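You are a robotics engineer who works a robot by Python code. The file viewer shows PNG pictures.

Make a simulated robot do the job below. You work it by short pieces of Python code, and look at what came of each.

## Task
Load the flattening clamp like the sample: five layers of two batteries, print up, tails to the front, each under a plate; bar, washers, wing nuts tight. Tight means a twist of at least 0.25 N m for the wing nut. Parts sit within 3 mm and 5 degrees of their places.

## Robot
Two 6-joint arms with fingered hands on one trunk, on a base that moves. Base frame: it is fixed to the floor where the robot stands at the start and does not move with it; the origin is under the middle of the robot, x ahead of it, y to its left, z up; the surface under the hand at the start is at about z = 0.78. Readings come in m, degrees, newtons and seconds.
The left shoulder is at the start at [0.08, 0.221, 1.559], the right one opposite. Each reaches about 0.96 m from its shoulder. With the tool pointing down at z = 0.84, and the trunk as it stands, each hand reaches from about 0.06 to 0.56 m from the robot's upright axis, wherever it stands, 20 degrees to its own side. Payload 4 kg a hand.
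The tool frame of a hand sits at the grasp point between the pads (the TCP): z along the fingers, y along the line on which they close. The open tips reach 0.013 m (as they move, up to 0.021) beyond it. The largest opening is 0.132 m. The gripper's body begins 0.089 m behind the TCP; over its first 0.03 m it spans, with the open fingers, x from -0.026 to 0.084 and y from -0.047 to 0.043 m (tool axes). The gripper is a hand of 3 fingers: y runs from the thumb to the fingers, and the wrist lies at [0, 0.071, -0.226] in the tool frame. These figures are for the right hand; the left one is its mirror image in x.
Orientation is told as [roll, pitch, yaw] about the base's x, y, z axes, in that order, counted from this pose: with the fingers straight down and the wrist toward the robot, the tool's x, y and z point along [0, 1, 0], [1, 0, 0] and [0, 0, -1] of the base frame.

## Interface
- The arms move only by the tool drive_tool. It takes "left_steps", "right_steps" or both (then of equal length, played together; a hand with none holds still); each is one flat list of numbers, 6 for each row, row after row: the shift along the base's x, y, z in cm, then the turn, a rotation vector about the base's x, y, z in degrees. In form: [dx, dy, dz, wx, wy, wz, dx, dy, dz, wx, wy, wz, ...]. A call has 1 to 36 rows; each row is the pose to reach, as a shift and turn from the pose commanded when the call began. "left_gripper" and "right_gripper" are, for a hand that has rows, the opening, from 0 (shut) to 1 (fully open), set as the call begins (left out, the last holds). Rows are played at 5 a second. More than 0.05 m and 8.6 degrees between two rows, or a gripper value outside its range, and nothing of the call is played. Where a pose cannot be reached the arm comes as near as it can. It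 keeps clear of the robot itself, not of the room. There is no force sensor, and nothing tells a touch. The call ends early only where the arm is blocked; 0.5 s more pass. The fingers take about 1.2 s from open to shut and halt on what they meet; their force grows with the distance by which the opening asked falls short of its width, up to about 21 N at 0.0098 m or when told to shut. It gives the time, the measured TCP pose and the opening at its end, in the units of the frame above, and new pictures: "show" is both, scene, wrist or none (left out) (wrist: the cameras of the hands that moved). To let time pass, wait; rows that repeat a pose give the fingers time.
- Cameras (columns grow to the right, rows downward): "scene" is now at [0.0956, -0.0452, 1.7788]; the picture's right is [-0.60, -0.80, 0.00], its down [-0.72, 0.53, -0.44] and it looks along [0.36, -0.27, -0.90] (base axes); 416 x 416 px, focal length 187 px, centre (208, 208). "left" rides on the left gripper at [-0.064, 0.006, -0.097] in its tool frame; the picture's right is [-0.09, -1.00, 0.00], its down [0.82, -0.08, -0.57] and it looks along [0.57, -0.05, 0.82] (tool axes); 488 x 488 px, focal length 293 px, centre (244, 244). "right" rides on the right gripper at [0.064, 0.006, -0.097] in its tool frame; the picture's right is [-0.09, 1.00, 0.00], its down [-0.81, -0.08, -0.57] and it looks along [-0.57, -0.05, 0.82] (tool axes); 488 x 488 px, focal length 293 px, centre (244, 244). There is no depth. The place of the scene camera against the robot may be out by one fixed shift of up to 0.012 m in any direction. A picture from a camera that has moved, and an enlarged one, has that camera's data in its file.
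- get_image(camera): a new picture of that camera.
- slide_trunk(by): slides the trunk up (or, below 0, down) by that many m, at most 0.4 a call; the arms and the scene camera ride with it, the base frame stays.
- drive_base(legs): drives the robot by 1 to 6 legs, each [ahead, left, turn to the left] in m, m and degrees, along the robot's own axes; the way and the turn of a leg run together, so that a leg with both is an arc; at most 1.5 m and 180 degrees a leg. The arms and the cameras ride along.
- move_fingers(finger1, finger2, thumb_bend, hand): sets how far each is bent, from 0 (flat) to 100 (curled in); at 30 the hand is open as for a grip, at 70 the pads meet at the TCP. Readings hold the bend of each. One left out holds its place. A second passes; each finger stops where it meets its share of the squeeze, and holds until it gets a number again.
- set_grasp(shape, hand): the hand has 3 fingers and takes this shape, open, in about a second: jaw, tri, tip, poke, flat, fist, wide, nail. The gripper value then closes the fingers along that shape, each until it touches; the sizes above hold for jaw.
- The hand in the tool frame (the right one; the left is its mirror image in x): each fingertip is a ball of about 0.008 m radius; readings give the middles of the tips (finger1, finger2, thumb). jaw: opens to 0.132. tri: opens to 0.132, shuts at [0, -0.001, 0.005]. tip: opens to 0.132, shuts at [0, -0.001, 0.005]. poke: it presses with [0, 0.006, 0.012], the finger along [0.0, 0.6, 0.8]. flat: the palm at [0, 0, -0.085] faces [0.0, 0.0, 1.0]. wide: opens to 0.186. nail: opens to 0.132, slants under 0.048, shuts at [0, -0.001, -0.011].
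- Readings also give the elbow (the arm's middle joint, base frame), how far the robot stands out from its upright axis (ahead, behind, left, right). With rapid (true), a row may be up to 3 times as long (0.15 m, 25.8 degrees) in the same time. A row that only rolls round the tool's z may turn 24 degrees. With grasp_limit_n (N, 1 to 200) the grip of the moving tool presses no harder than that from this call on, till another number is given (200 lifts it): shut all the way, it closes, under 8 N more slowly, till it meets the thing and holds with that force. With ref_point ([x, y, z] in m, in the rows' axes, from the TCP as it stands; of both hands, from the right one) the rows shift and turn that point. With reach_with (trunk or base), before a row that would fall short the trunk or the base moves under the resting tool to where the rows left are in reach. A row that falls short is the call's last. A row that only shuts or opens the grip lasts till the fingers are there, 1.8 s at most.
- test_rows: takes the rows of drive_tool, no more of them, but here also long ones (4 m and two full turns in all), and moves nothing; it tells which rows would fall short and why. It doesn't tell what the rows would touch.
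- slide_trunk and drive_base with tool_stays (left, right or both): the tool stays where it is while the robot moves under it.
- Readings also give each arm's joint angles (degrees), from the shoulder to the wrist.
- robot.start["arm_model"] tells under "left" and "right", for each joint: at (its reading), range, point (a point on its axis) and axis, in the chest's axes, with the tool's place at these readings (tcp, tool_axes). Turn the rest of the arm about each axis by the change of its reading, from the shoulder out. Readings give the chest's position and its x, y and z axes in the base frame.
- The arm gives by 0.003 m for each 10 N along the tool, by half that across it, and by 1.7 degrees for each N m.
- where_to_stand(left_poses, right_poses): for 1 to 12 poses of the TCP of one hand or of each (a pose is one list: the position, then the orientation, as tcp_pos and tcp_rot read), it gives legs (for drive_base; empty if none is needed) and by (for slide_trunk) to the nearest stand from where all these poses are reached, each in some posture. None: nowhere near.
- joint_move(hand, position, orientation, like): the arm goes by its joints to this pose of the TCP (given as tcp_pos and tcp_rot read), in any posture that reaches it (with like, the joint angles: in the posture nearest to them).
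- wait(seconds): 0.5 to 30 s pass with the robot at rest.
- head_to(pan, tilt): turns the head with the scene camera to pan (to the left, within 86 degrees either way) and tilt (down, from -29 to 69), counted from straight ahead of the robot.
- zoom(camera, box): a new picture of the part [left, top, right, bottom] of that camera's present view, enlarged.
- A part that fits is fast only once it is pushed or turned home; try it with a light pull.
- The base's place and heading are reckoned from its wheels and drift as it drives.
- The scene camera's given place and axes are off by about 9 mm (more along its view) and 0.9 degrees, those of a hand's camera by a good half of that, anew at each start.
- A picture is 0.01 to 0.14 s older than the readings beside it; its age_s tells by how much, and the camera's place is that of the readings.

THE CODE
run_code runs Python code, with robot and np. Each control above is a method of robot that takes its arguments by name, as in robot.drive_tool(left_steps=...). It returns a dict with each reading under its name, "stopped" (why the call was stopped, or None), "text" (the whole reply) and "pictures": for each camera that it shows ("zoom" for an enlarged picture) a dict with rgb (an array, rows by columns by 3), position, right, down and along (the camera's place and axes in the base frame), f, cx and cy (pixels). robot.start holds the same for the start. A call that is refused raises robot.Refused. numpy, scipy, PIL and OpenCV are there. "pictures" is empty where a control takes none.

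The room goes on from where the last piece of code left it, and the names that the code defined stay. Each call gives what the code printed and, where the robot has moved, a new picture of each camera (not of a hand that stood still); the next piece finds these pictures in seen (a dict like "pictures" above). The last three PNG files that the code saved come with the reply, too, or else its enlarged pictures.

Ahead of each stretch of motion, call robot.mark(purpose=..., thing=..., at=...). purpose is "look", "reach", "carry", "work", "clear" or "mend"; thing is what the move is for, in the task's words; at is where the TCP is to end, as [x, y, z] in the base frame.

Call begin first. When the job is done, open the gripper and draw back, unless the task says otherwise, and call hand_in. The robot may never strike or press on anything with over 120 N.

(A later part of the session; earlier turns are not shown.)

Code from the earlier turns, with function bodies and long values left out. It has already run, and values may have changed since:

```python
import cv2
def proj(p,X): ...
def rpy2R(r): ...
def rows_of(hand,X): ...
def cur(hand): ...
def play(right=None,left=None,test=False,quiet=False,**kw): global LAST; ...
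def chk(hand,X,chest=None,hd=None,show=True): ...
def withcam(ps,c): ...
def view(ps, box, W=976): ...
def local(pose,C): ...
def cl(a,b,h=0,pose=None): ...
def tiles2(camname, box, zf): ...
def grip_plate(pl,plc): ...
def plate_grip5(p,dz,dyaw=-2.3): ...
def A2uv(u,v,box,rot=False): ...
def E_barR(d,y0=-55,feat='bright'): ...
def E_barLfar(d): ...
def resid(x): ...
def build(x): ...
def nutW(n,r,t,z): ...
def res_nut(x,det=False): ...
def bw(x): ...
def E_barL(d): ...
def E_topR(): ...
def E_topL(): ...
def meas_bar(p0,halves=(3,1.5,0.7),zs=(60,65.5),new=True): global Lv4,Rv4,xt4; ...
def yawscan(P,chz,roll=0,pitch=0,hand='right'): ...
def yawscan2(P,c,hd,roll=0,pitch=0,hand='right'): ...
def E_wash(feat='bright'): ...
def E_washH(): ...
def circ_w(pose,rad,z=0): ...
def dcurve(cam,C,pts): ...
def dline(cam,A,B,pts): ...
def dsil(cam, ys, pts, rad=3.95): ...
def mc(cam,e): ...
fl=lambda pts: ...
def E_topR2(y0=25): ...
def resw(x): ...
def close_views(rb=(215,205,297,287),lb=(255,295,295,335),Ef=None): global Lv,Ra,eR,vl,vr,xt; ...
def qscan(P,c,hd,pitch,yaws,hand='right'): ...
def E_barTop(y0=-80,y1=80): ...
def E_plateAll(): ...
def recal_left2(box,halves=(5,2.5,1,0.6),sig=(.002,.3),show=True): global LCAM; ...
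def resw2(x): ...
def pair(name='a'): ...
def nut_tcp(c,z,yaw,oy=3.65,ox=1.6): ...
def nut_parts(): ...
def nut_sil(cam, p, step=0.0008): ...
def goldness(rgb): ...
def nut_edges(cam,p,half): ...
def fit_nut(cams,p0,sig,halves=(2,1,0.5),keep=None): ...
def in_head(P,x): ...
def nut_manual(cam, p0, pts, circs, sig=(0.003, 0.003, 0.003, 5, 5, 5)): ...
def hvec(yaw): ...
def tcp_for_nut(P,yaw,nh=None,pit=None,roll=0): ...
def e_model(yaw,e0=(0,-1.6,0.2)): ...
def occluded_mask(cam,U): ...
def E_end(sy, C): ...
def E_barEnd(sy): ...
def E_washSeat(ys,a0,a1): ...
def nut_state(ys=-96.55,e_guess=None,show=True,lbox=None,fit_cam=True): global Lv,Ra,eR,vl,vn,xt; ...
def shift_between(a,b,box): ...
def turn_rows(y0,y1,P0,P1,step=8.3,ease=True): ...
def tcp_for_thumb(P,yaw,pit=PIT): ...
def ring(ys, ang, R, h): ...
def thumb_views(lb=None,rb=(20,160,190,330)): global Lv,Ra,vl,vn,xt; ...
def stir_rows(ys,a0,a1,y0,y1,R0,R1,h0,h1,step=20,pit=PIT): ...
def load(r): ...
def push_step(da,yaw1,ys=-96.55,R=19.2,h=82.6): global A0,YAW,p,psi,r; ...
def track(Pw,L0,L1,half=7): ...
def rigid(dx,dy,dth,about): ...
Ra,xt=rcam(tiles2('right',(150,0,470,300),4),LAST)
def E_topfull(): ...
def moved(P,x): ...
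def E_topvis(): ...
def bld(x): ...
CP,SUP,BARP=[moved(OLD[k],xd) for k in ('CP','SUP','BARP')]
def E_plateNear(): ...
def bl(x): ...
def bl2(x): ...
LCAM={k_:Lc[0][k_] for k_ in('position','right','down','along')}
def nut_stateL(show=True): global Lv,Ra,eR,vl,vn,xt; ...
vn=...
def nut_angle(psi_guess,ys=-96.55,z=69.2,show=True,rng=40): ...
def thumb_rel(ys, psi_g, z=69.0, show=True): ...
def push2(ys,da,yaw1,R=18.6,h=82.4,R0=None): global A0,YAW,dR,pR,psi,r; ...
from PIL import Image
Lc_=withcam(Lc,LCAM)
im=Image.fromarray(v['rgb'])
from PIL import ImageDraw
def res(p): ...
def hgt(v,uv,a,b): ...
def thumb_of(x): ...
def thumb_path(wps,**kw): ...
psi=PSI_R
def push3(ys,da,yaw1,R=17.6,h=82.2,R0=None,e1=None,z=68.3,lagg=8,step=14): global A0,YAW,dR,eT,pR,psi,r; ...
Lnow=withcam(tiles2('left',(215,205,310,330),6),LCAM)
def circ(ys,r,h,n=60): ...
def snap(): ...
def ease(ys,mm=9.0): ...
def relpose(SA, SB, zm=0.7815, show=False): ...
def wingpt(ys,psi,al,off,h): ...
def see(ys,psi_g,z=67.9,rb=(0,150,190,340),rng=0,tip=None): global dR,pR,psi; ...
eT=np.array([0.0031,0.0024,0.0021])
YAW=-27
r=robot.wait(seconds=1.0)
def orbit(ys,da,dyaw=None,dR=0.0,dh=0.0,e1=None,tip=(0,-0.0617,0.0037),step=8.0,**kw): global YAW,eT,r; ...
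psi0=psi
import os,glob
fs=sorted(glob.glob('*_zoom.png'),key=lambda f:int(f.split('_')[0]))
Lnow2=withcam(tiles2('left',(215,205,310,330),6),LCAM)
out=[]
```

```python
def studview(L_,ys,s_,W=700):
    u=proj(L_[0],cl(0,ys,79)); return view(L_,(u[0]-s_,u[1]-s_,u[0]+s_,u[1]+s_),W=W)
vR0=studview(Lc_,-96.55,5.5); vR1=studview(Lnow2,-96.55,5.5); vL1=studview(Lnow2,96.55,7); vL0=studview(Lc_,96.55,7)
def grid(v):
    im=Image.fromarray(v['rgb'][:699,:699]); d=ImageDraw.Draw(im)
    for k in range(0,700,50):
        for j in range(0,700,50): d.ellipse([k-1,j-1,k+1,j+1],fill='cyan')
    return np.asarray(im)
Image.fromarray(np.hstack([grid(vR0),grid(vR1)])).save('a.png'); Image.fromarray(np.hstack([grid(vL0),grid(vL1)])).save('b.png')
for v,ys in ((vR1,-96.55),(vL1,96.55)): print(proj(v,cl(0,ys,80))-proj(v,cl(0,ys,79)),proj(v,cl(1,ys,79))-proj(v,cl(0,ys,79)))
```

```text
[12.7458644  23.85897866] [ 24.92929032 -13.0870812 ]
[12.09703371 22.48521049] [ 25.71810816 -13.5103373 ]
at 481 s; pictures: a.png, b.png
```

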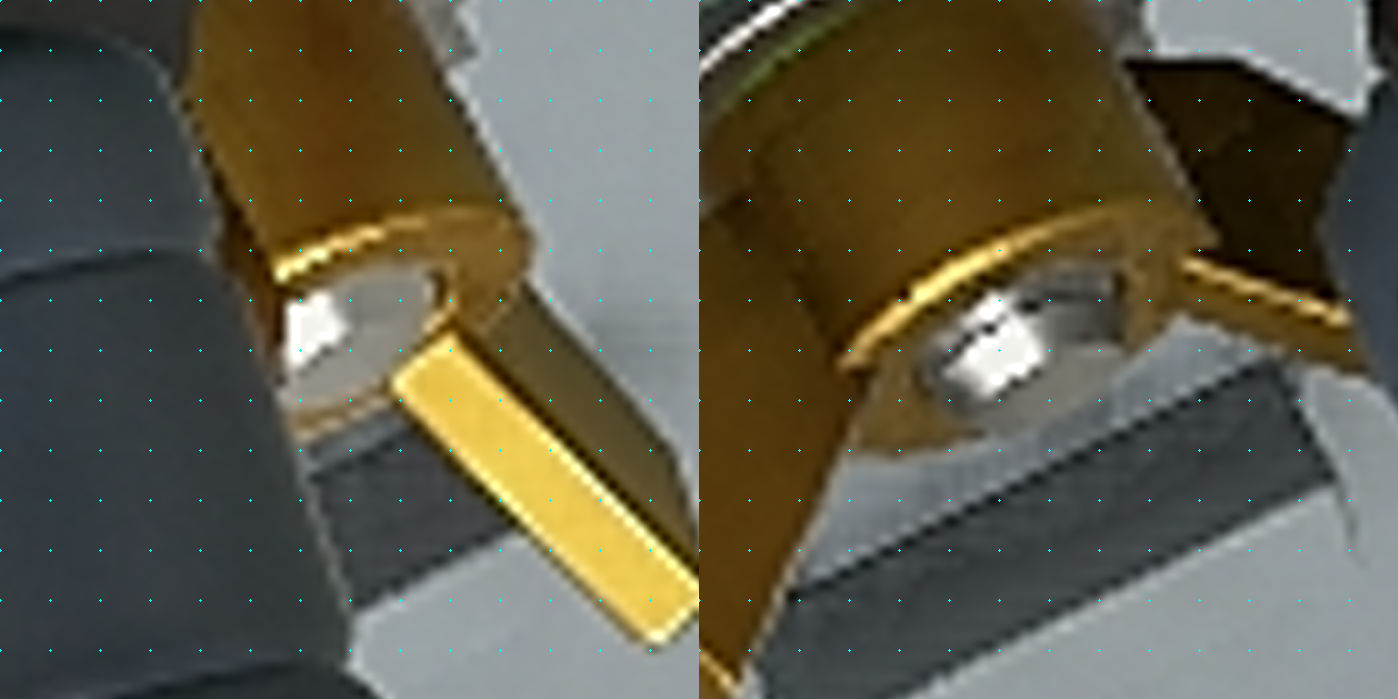

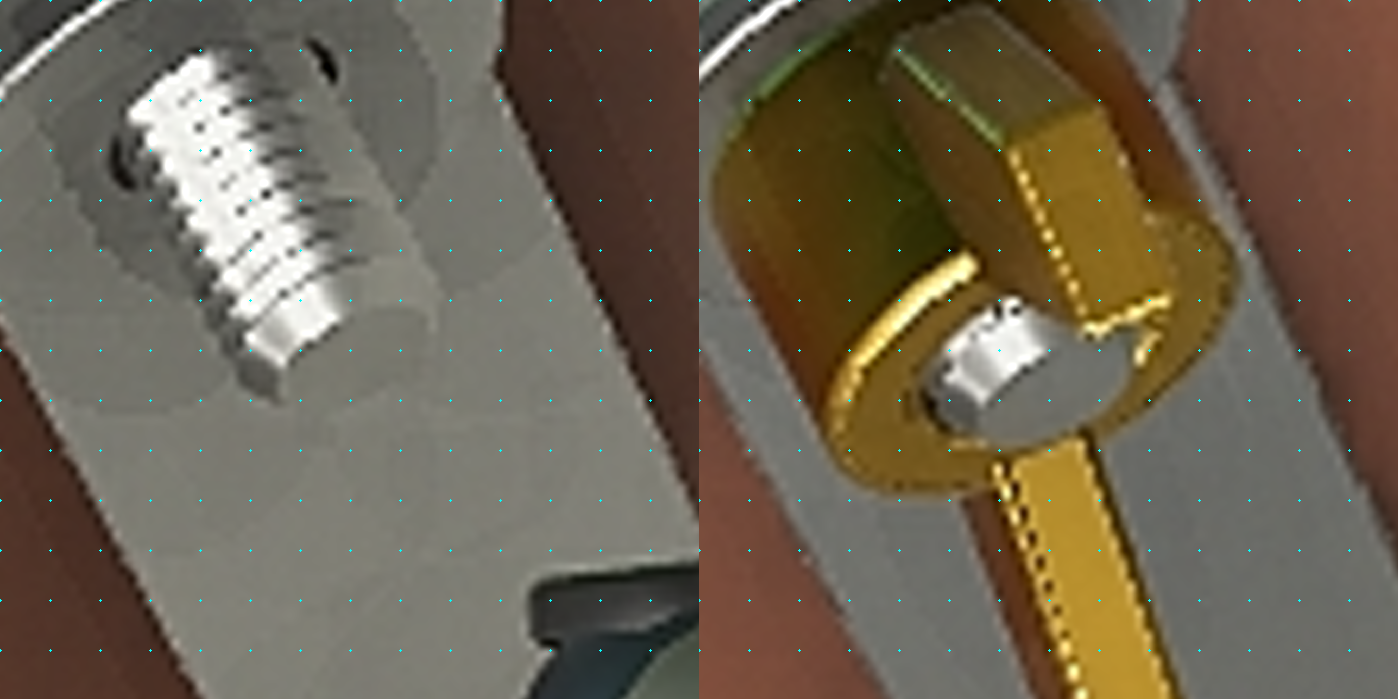

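```python
SN0=snap(); psi0=psi
robot.mark(purpose='work',thing='wing nut',at=[float(v) for v in cur('right')[:3]])
r=robot.move_fingers(thumb_bend=41,hand='right'); print(r['t'],r['right_bend'],r['right_fingertips'][2]); load(r)
r=robot.wait(seconds=1.5); LAST=r; print(r['t'],r['right_bend'],r['right_fingertips'][2]); load(r)
SN1=snap(); et,er=relpose(SN1,SN0)
see(-96.55,psi0-10,rng=15,tip=r['right_fingertips'][2],z=67.2); print('turned',psi-psi0)
```

```text
482.2 [30.0, 30.0, 41.0] [0.0006, -0.0576, 0.004]
yaw give -0.30 deg -> -2.4 N at the thumb; TCP give side 0.3 ahead -4.7 up 1.0; thumb [0.0006, -0.0576, 0.004]
483.7 [30.0, 30.0, 40.0] [-0.0002, -0.0596, 0.0036]
yaw give -0.30 deg -> -2.4 N at the thumb; TCP give side 0.8 ahead -3.1 up 0.3; thumb [-0.0002, -0.0596, 0.0036]
488 points (47 floor), 401 within 0.5 px; give in tool axes: [-0.15  0.8   1.81] mm, [-0.317  0.033  0.248] deg
69/81 med 0.10
wing -1122.4; thumb along 16.3, off 9.0, above base 18.3; nut seen at [-1.7 -4.3 67.1]
turned -15.366889059454252
at 484 s; pictures: scene, right, a.png, b.png
```

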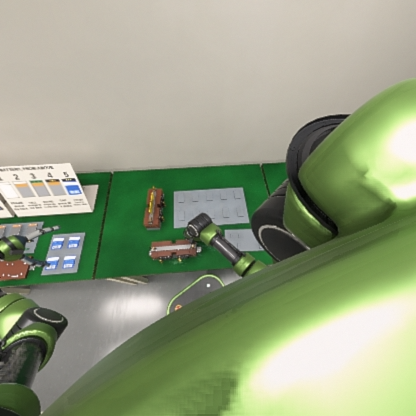

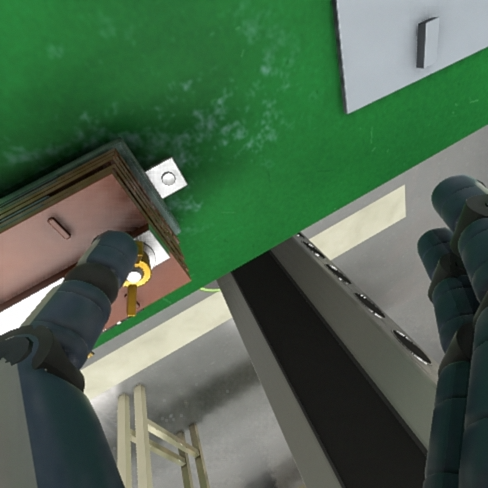

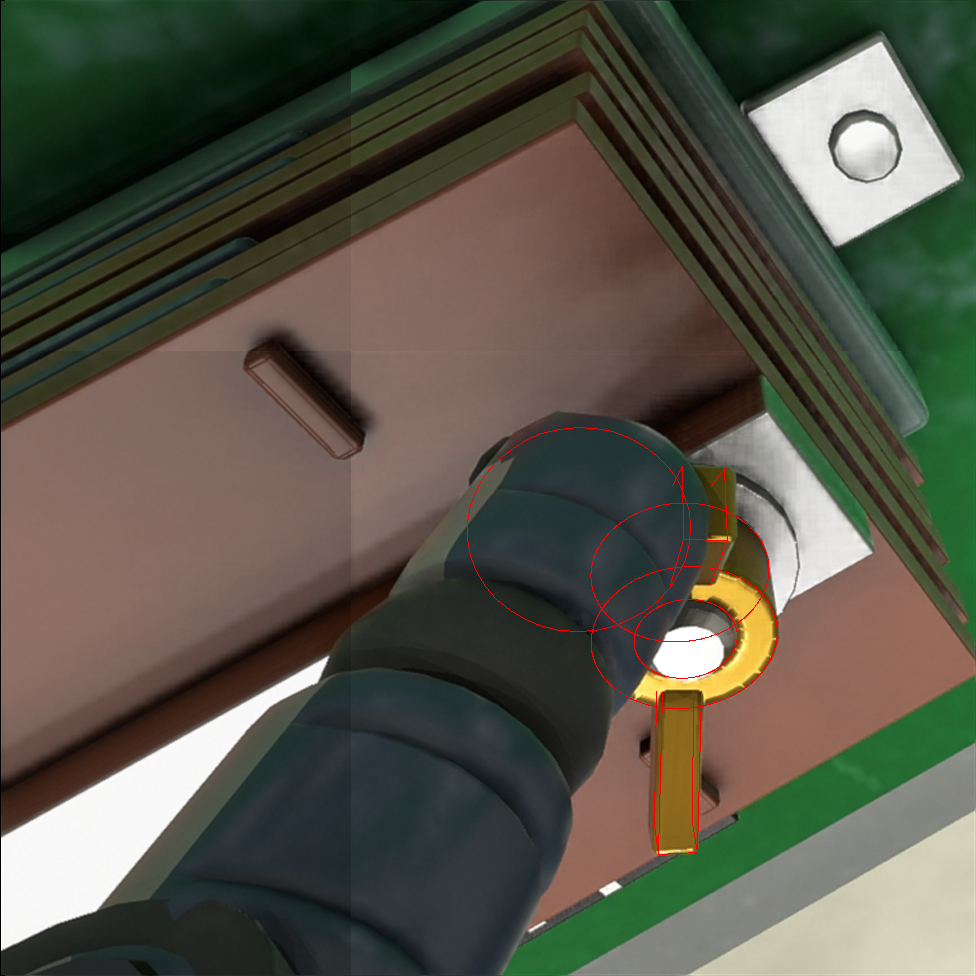

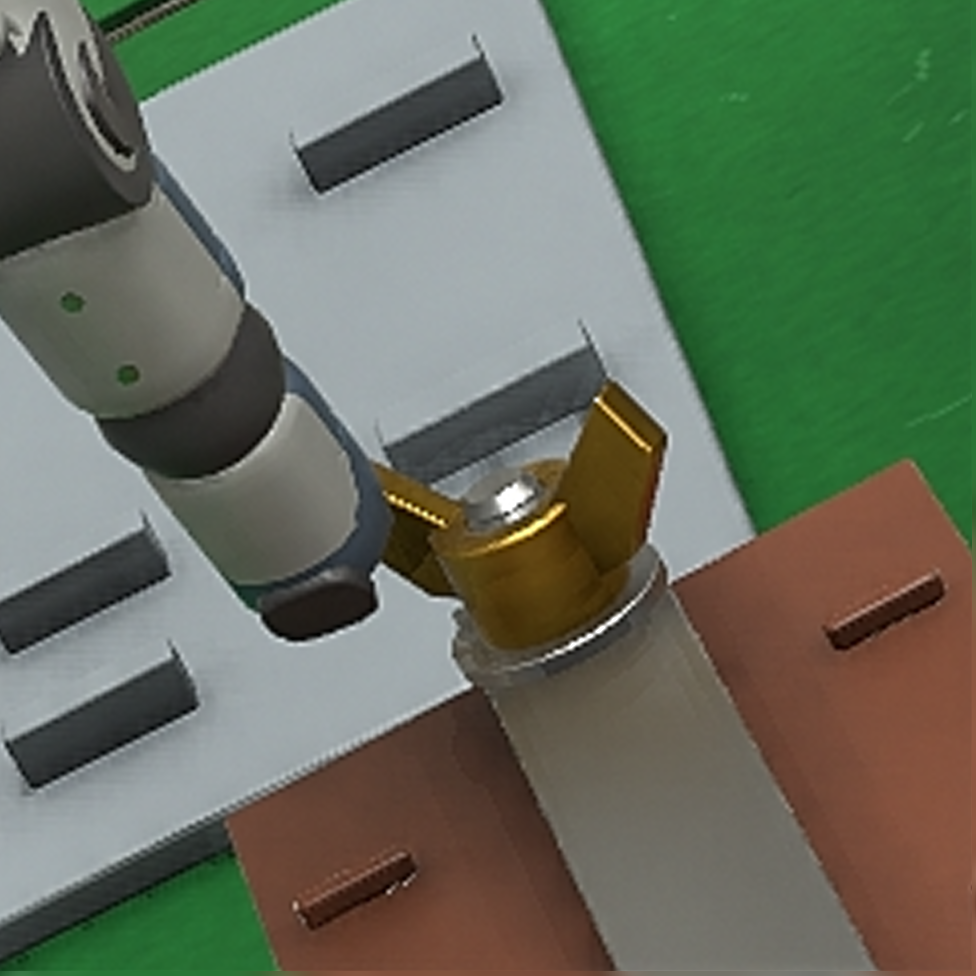

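```python
PSI_R=psi; vn0=vn
def ease_back(mm=10.0):
    x=cur('right'); hx,hy=hvec(x[5]); X=np.array([np.r_[x[:3]-hy*mm/1000*s,x[3:]] for s in (0.4,0.85,1.0)])
    robot.mark(purpose='clear',thing='wing nut',at=[float(v) for v in X[-1][:3]])
    return play(right=X,quiet=True)
def thumbshift(v0,v1,tip):
    u,v=proj(v0,xt[:3]+rpy2R(xt[3:])@np.array(tip)) if False else proj(v1,xt[:3]+rpy2R(xt[3:])@np.array(tip))
    f=lambda im:(lambda g:cv2.GaussianBlur(g,(0,0),1.5)-cv2.GaussianBlur(g,(0,0),10))(np.log(cv2.cvtColor(im,cv2.COLOR_RGB2GRAY).astype(np.float32)+5))
    a,b=f(v0['rgb']),f(v1['rgb']); u=int(u); v=int(v)
    T=b[v-55:v+75,u-85:u+70]; M=cv2.matchTemplate(a[v-55-40:v+75+40,u-85-100:u+70+30],T,cv2.TM_CCOEFF_NORMED); j,i=np.unravel_index(M.argmax(),M.shape)
    J=np.array([proj(v1,xt[:3]+rpy2R(xt[3:])@(np.array(tip)+e_))-proj(v1,xt[:3]+rpy2R(xt[3:])@np.array(tip)) for e_ in (np.array([0,.001,0]),np.array([0,0,.001]))]).T
    return np.linalg.solve(J,[i-100,j-40]).round(2),(i-100,j-40),round(float(M.max()),2)
r=ease_back(); print(r['right_bend'],r['right_fingertips'][2]); load(r)
SN2=snap(); et,er=relpose(SN1,SN2)
see(-96.55,psi,tip=r['right_fingertips'][2],z=67.2,rb=(0,150,190,340))
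print('thumb deflection (tool y, z mm)',thumbshift(vn0,vn,r['right_fingertips'][2]))
```

```text
[30.0, 30.0, 43.0] [-0.0004, -0.053, 0.0044]
yaw give -0.20 deg -> -1.6 N at the thumb; TCP give side 0.5 ahead -1.3 up 1.4; thumb [-0.0004, -0.053, 0.0044]
418 points (47 floor), 354 within 0.5 px; give in tool axes: [ 0.29 -2.81 -0.85] mm, [0.364 0.016 0.115] deg
60/92 med 0.18
wing -1123.2; thumb along 15.5, off 9.6, above base 19.7; nut seen at [-1.4 -2.8 66.7]
thumb deflection (tool y, z mm) (array([-4.93,  0.22]), (np.int64(-59), np.int64(3)), 0.79)
at 485 s; pictures: scene, right, a.png, b.png
```

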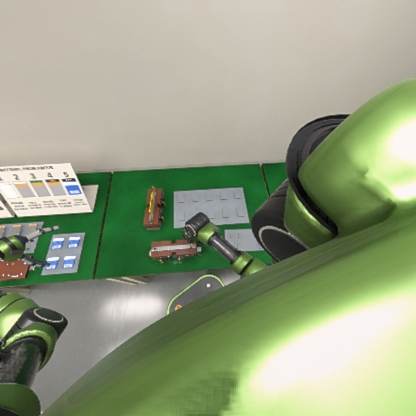

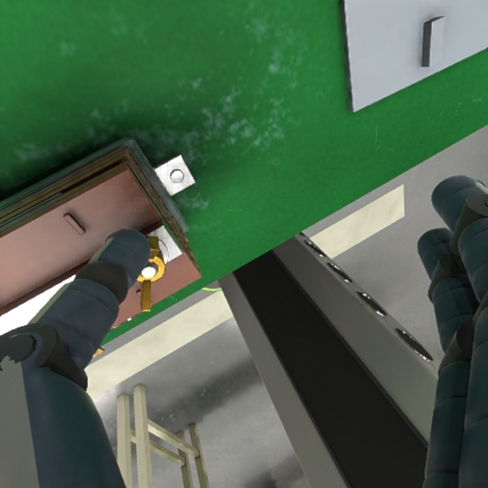

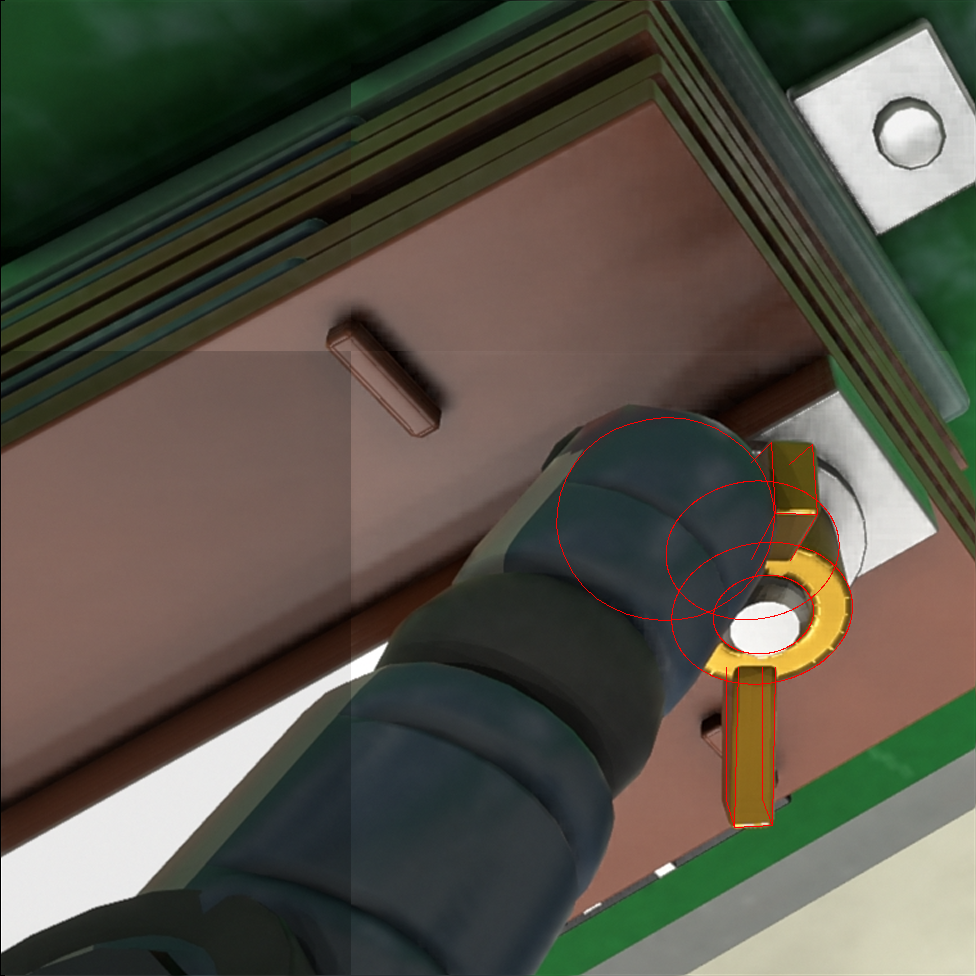

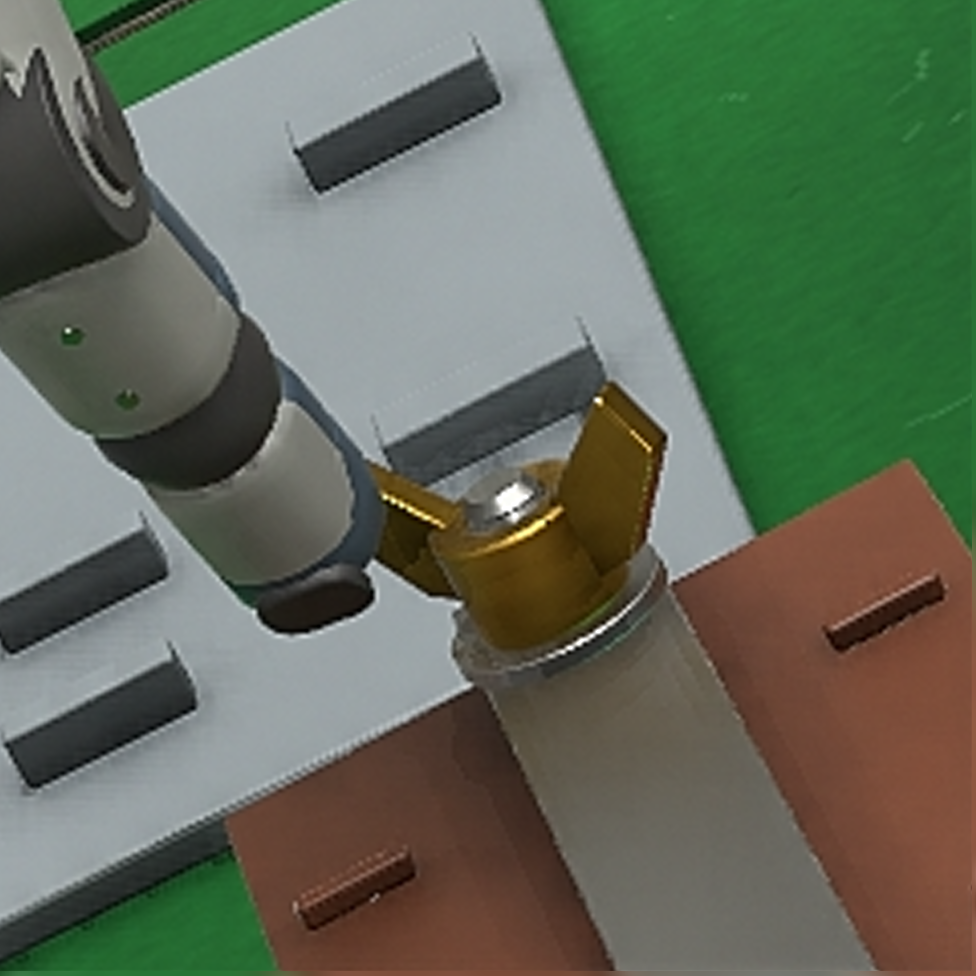

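```python
PSI_R=psi; PSI_L=-1006.4; psi=PSI_L+180
eT=np.array([0.0008,0.0015,0.0023]); YAW=164
P0=thumb_of(cur('right')); Pe=wingpt(96.55,psi,17.0,14.5,82.3)-eT
H=lambda P,h:np.r_[P[:2],cl(0,0,h)[2]]
X=thumb_path([(H(P0,103),-20,-106),(H(P0*0.85+Pe*0.15,115),-22,-55),(H(P0*0.45+Pe*0.55,115),-24,35),(H(P0*0.1+Pe*0.9,113),-21,120),(H(Pe,102),-20,158),(Pe,-20,164)],v=0.03,w=11,slow_end=0.006,vs=0.007,slow_start=0.004)
print(len(X)); m=chk('right',X)
T=np.array([thumb_of(x) for x in X]); print(np.c_[np.array([local(CP,t) for t in T])*1000,X[:,5]].round(0)[[0,1,2,3,4,-7,-6,-5,-4,-3,-2,-1]])
rr=robot.test_rows(right_steps=rows_of('right',X)); print(rr['text'])
assert min(m)>=4 and len(X)<=36 and 'every row' in rr['text']
robot.mark(purpose='reach',thing='wing nut',at=[float(v) for v in X[-1][:3]])
r=play(right=X,quiet=True,right_gripper=1.0,rapid=True,grasp_limit_n=18); load(r); print(r['right_bend']); see(96.55,psi,z=67.5)
```

```text
31
right [28, 29, 32, 37, 34, 30, 26, 23, 19, 17, 14, 12, 10, 9, 8, 7, 6, 6, 6, 7, 8, 9, 11, 13, 15, 19, 22, 27, 30, 31, 31] last q [-40   3   0  83 -20 -84 -96]
[[  21.  -82.   79. -112.]
 [  21.  -82.   87. -111.]
 [  21.  -82.  100. -108.]
 [  21.  -79.  108.  -97.]
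 [  21.  -75.  112.  -86.]
 [  11.   63.  112.  127.]
 [  11.   69.  111.  138.]
 [  10.   73.  108.  149.]
 [  10.   75.  100.  159.]
 [  10.   75.   89.  162.]
 [  10.   75.   82.  164.]
 [  10.   75.   80.  164.]]
every row is in reach
right fingertips at the last pose, as now bent (base frame): [[0.197, 0.019, 0.929], [0.203, 0.042, 0.928], [0.315, -0.002, 0.887]]
yaw give -0.10 deg -> -0.8 N at the thumb; TCP give side -1.6 ahead -1.2 up -1.8; thumb [0.0005, -0.0758, 0.0034]
[30.0, 30.0, 24.0]
98/128 med 0.08
wing -827.2; thumb along 19.4, off 15.5, above base 14.1; nut seen at [ 0.1 -0.2 67.4]
at 491 s; pictures: scene, right, a.png, b.png
```

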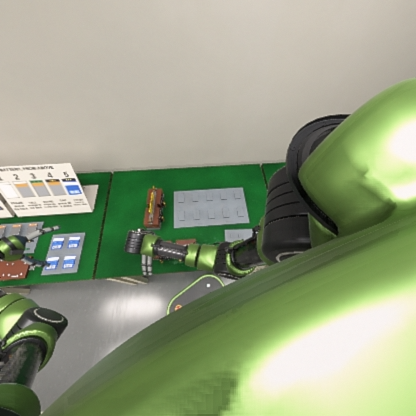

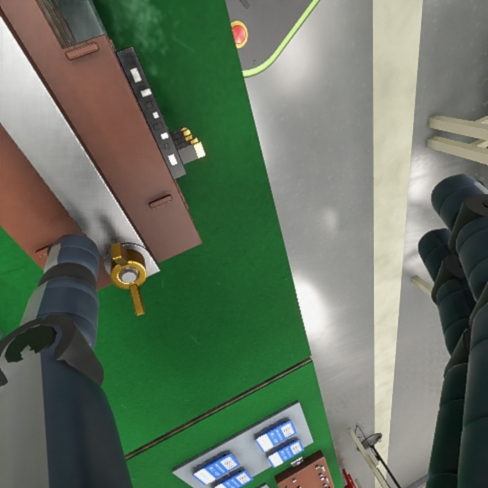

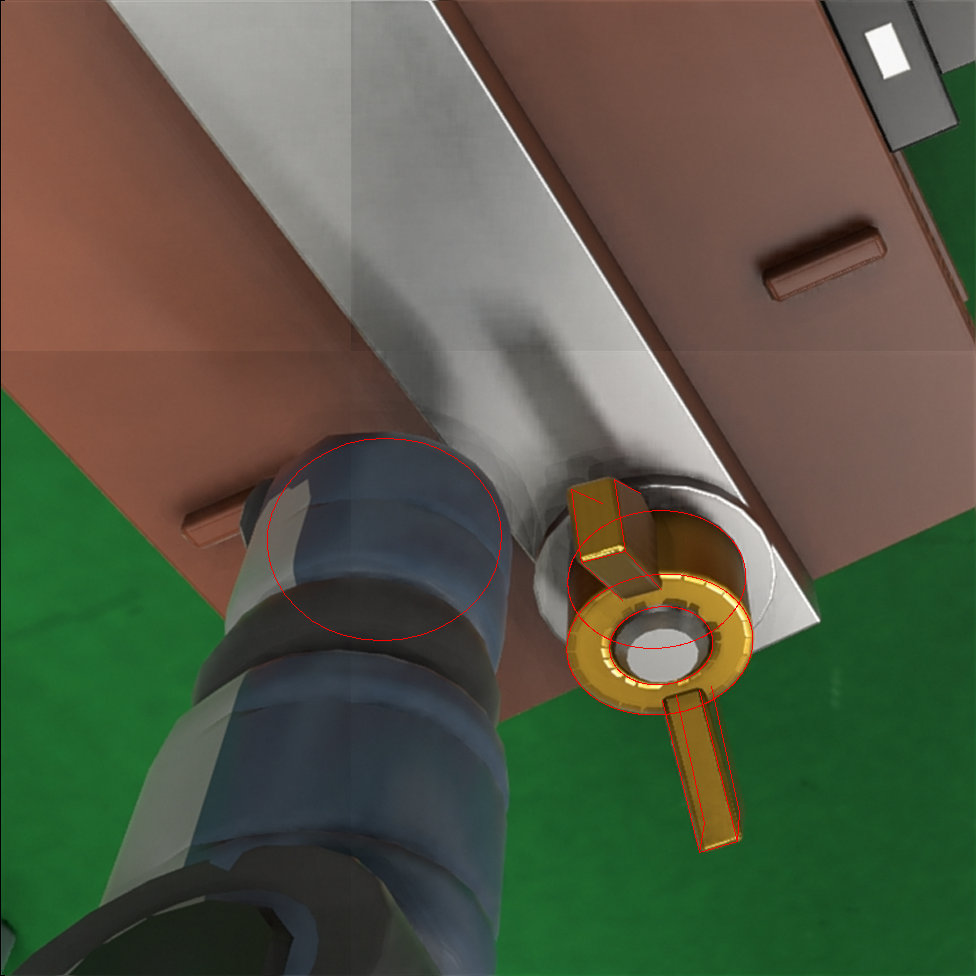

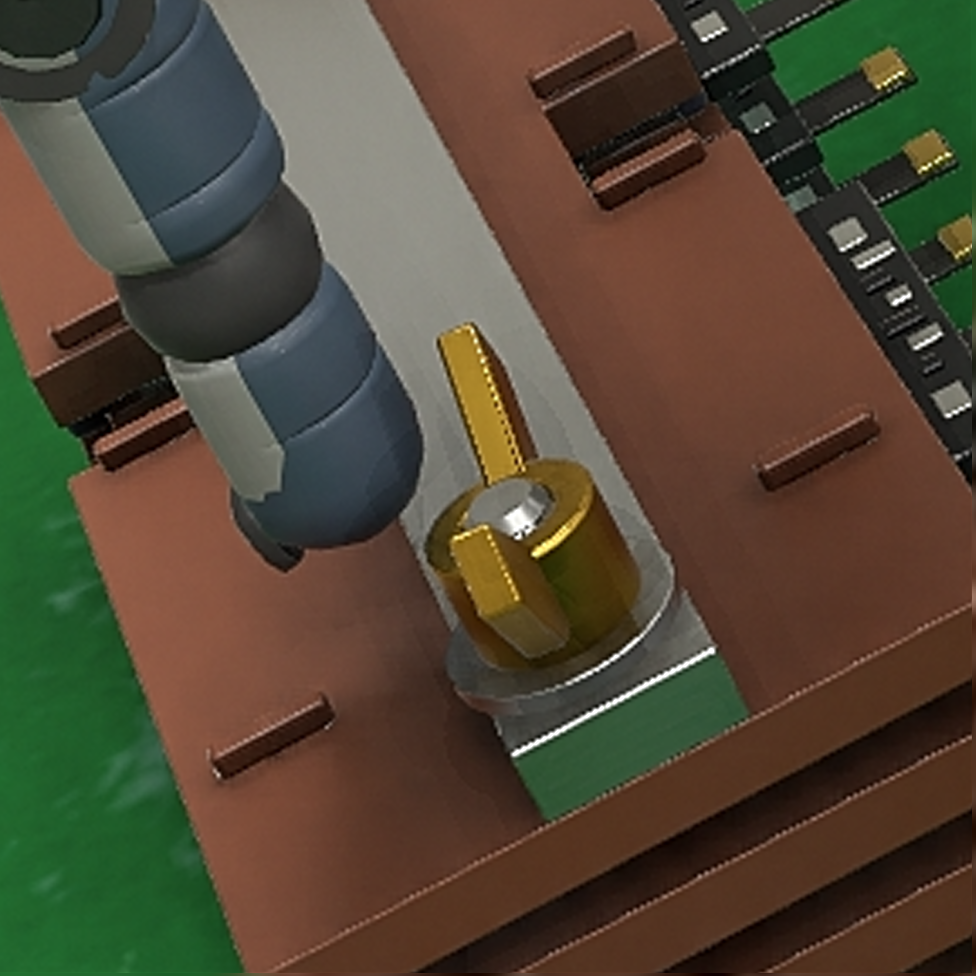

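```python
vnU=vn
def fpose(ys,pd,dl,e,s=16.6,h=81.6,phi=10):
    yaw=(pd-90+phi+120)%360-120; hx,hy=hvec(yaw)
    return tcp_for_thumb(wingpt(ys,pd,s,9.2,h)+dl/1000*(0.97*hy+np.array([0,0,0.2]))-np.array(e),yaw,-20)
def fstroke(ys,p0,p1,d0,d1,e1,lead=0,step=8.0,h=81.6,s=16.6,phi=10,**kw):
    global eT,YAW,r
    e0=eT.copy(); e1=np.array(e1)/1000; n=int(np.ceil(abs(p1-p0)/step))+1; S=np.clip((np.arange(1,n+1.)-0.5)/(n-1),0,1)
    X=np.array([fpose(ys,p0+(p1-p0)*t,d0+(d1-d0)*t,e0+(e1-e0)*t,s,h,phi) for t in S])
    if lead:  # blend in from where the hand stands
        off=cur('right')-fpose(ys,p0,d0,e0,s,h,phi); k=np.arange(1,n+1.); X=X+np.clip(1-k/lead,0,1)[:,None]*off
    m=chk('right',X,show=False); print('margins',min(m),'rows',n,'yaw',X[0][5].round(),X[-1][5].round())
    if min(m)<3: return None
    robot.mark(purpose='work',thing='wing nut',at=[float(v) for v in X[-1][:3]])
    r=play(right=X,quiet=True,**kw); eT=e1; YAW=X[-1][5]; print(r['t'],'bend',r['right_bend']); load(r); return r
eT=np.array([0.0011,-0.0011,0.0017]); psi0=psi; PD=psi-115
fstroke(96.55,psi,PD,5,8,(2.3,0.3,2.0),lead=4)
see(96.55,PD,z=67.1,rng=20,tip=r['right_fingertips'][2]); print('turned',psi-psi0,'lag',psi-PD)
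print('thumb deflection',thumbshift(vn,vnU,(0.0002,-0.0752,0.0037)))
```

```text
margins 14 rows 16 yaw 162.0 58.0
494.9 bend [30.0, 30.0, 30.0]
yaw give 0.26 deg -> 2.1 N at the thumb; TCP give side 0.2 ahead -1.8 up -2.2; thumb [0.0004, -0.0749, 0.0044]
77/92 med 0.06
wing -947.5; thumb along 19.3, off 7.7, above base 15.3; nut seen at [ 0.   1.1 67.1]
turned -120.30534681429583 lag -5.305346814295831
thumb deflection (array([-3.91, -8.32]), (np.int64(14), np.int64(-15)), 0.24)
at 495 s; pictures: scene, right, a.png, b.png
```

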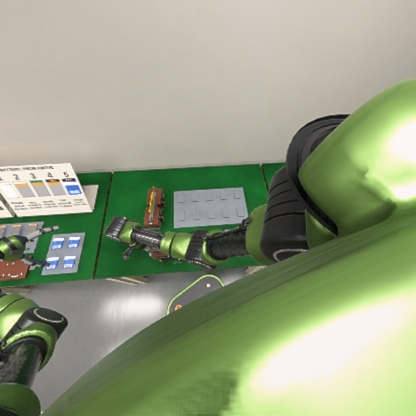

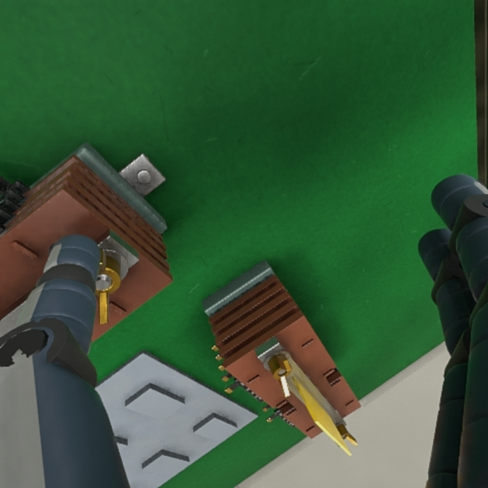

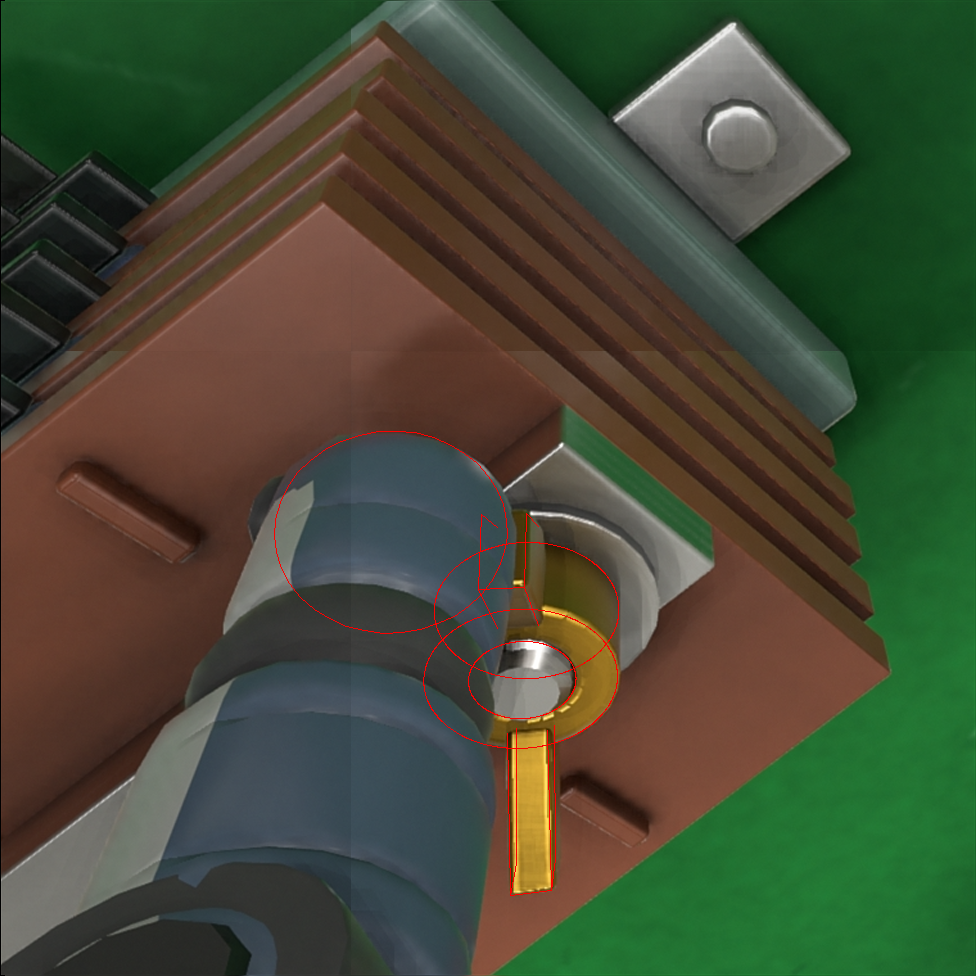

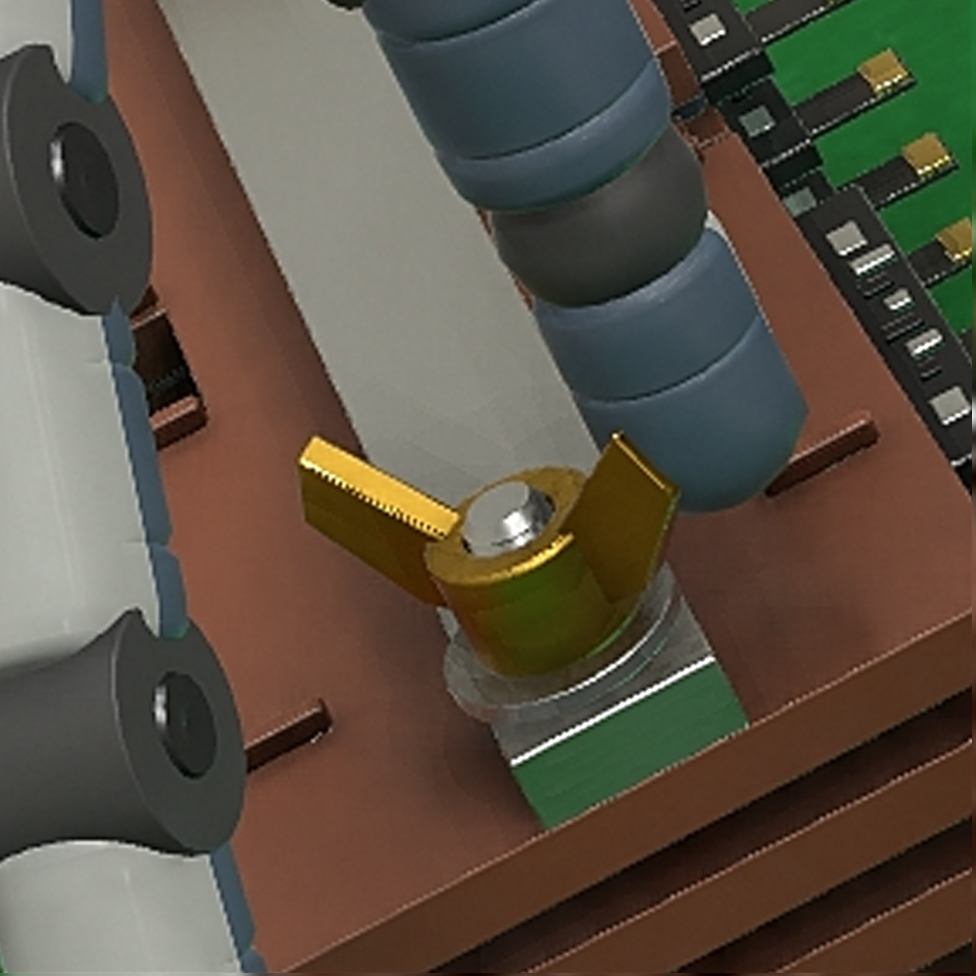

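```python
SN0=snap()
w=np.array([np.cos(np.radians(psi)),np.sin(np.radians(psi)),0]); n=np.array([-w[1],w[0],0]); x=cur('right')
d=(-1.6*w+7.0*n+np.array([0,0,-1.8]))/1000
X=np.array([np.r_[x[:3]+d*s,x[3:]] for s in (0.4,0.85,1.0)])
robot.mark(purpose='work',thing='wing nut',at=[float(v) for v in X[-1][:3]])
r=play(right=X,quiet=True,grasp_limit_n=14); load(r)
SN1=snap(); et,er=relpose(SN0,SN1); see(96.55,psi,z=67.1)
```

```text
yaw give 0.16 deg -> 1.3 N at the thumb; TCP give side 0.7 ahead 0.9 up 0.0; thumb [-0.0007, -0.0721, 0.0047]
787 points (0 floor), 612 within 0.5 px; give in tool axes: [ 0.36 -3.53  0.63] mm, [ 0.251  0.017 -0.135] deg
82/96 med 0.09
wing -947.1; thumb along 17.7, off 11.9, above base 15.2; nut seen at [-1.6 -0.2 67. ]
at 496 s; pictures: scene, right, a.png, b.png
```

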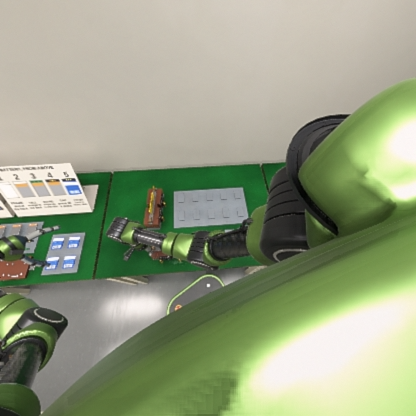

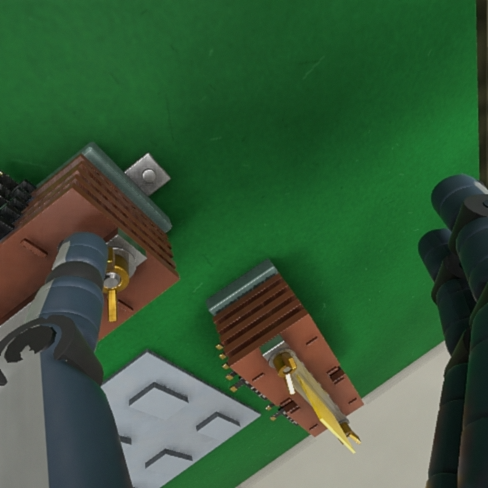

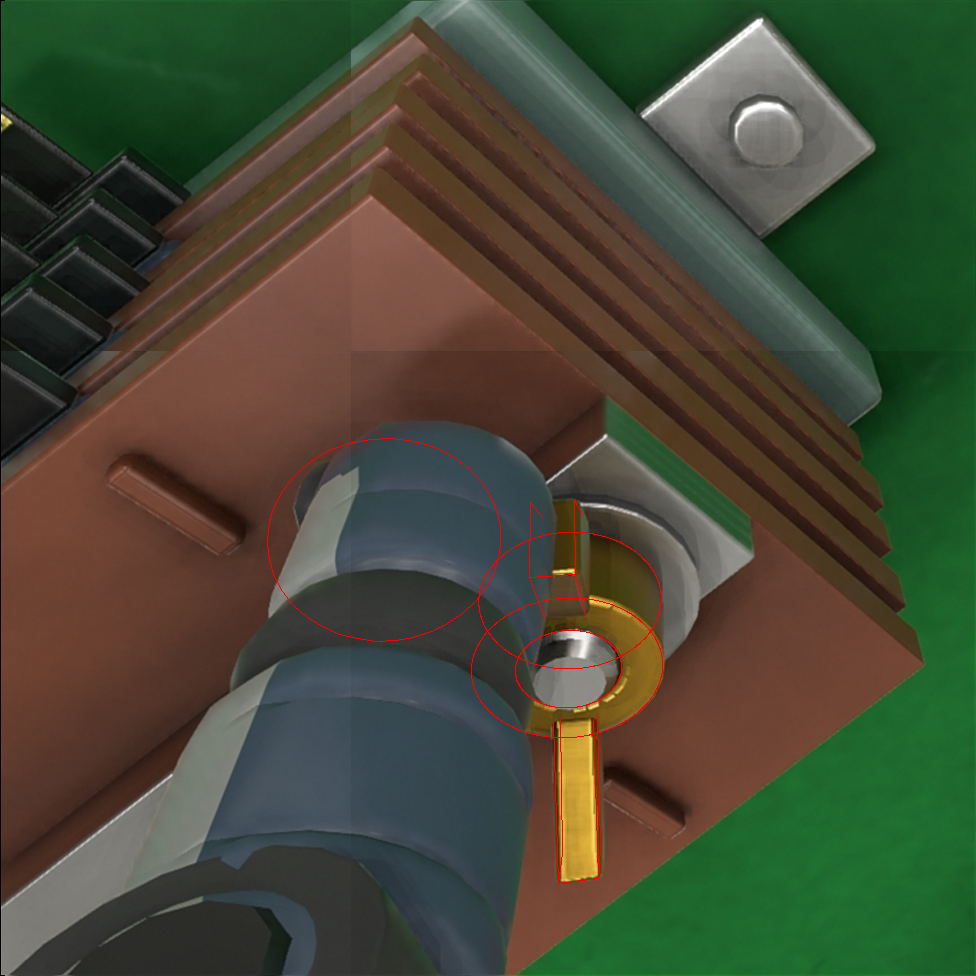

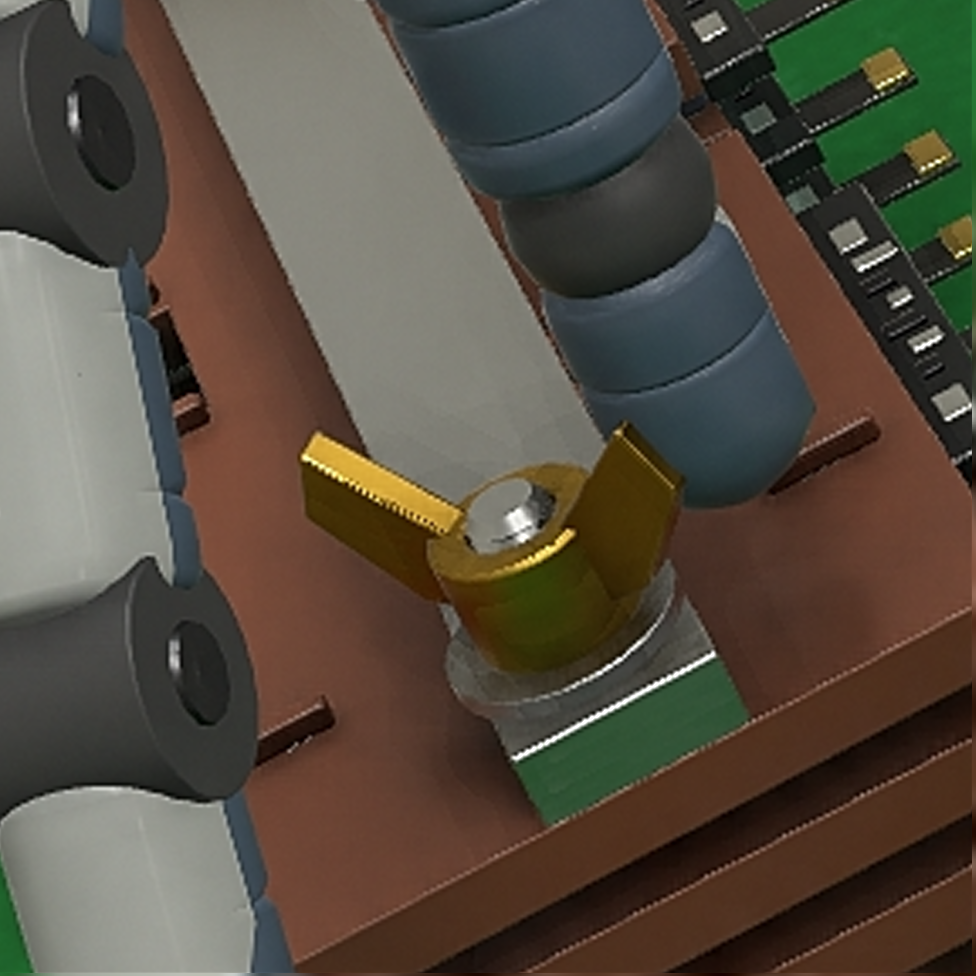

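```python
def squeeze(ys,num,z,wait=1.5,ref=None):
    global r,LAST,SNa,SNb
    SNa=snap() if ref is None else ref; p0=psi
    robot.mark(purpose='work',thing='wing nut',at=[float(v) for v in cur('right')[:3]])
    r=robot.move_fingers(thumb_bend=num,hand='right'); print(r['t'],r['right_bend'],r['right_fingertips'][2]); load(r)
    r=robot.wait(seconds=wait); LAST=r; print(r['t'],r['right_bend'],r['right_fingertips'][2]); load(r)
    SNb=snap(); relpose(SNb,SNa)
    see(ys,p0-10,rng=15,tip=r['right_fingertips'][2],z=z); print('turned %.1f'%(psi-p0))
squeeze(96.55,38,67.0,ref=SN1)
```

```text
497.7 [30.0, 30.0, 36.0] [-0.0005, -0.0651, 0.0045]
yaw give 0.16 deg -> 1.3 N at the thumb; TCP give side 0.7 ahead -3.6 up -1.3; thumb [-0.0005, -0.0651, 0.0045]
499.2 [30.0, 30.0, 37.0] [0.0001, -0.0631, 0.0039]
yaw give 0.06 deg -> 0.5 N at the thumb; TCP give side 0.5 ahead -4.7 up -1.8; thumb [0.0001, -0.0631, 0.0039]
72 points (0 floor), 66 within 0.5 px; give in tool axes: [ 0.02 -5.79  0.55] mm, [0.496 0.04  0.093] deg
62/81 med 0.10
wing -952.5; thumb along 19.5, off 8.2, above base 18.5; nut seen at [ 0.7  1.6 66.9]
turned -5.4
at 499 s; pictures: scene, right, a.png, b.png
```

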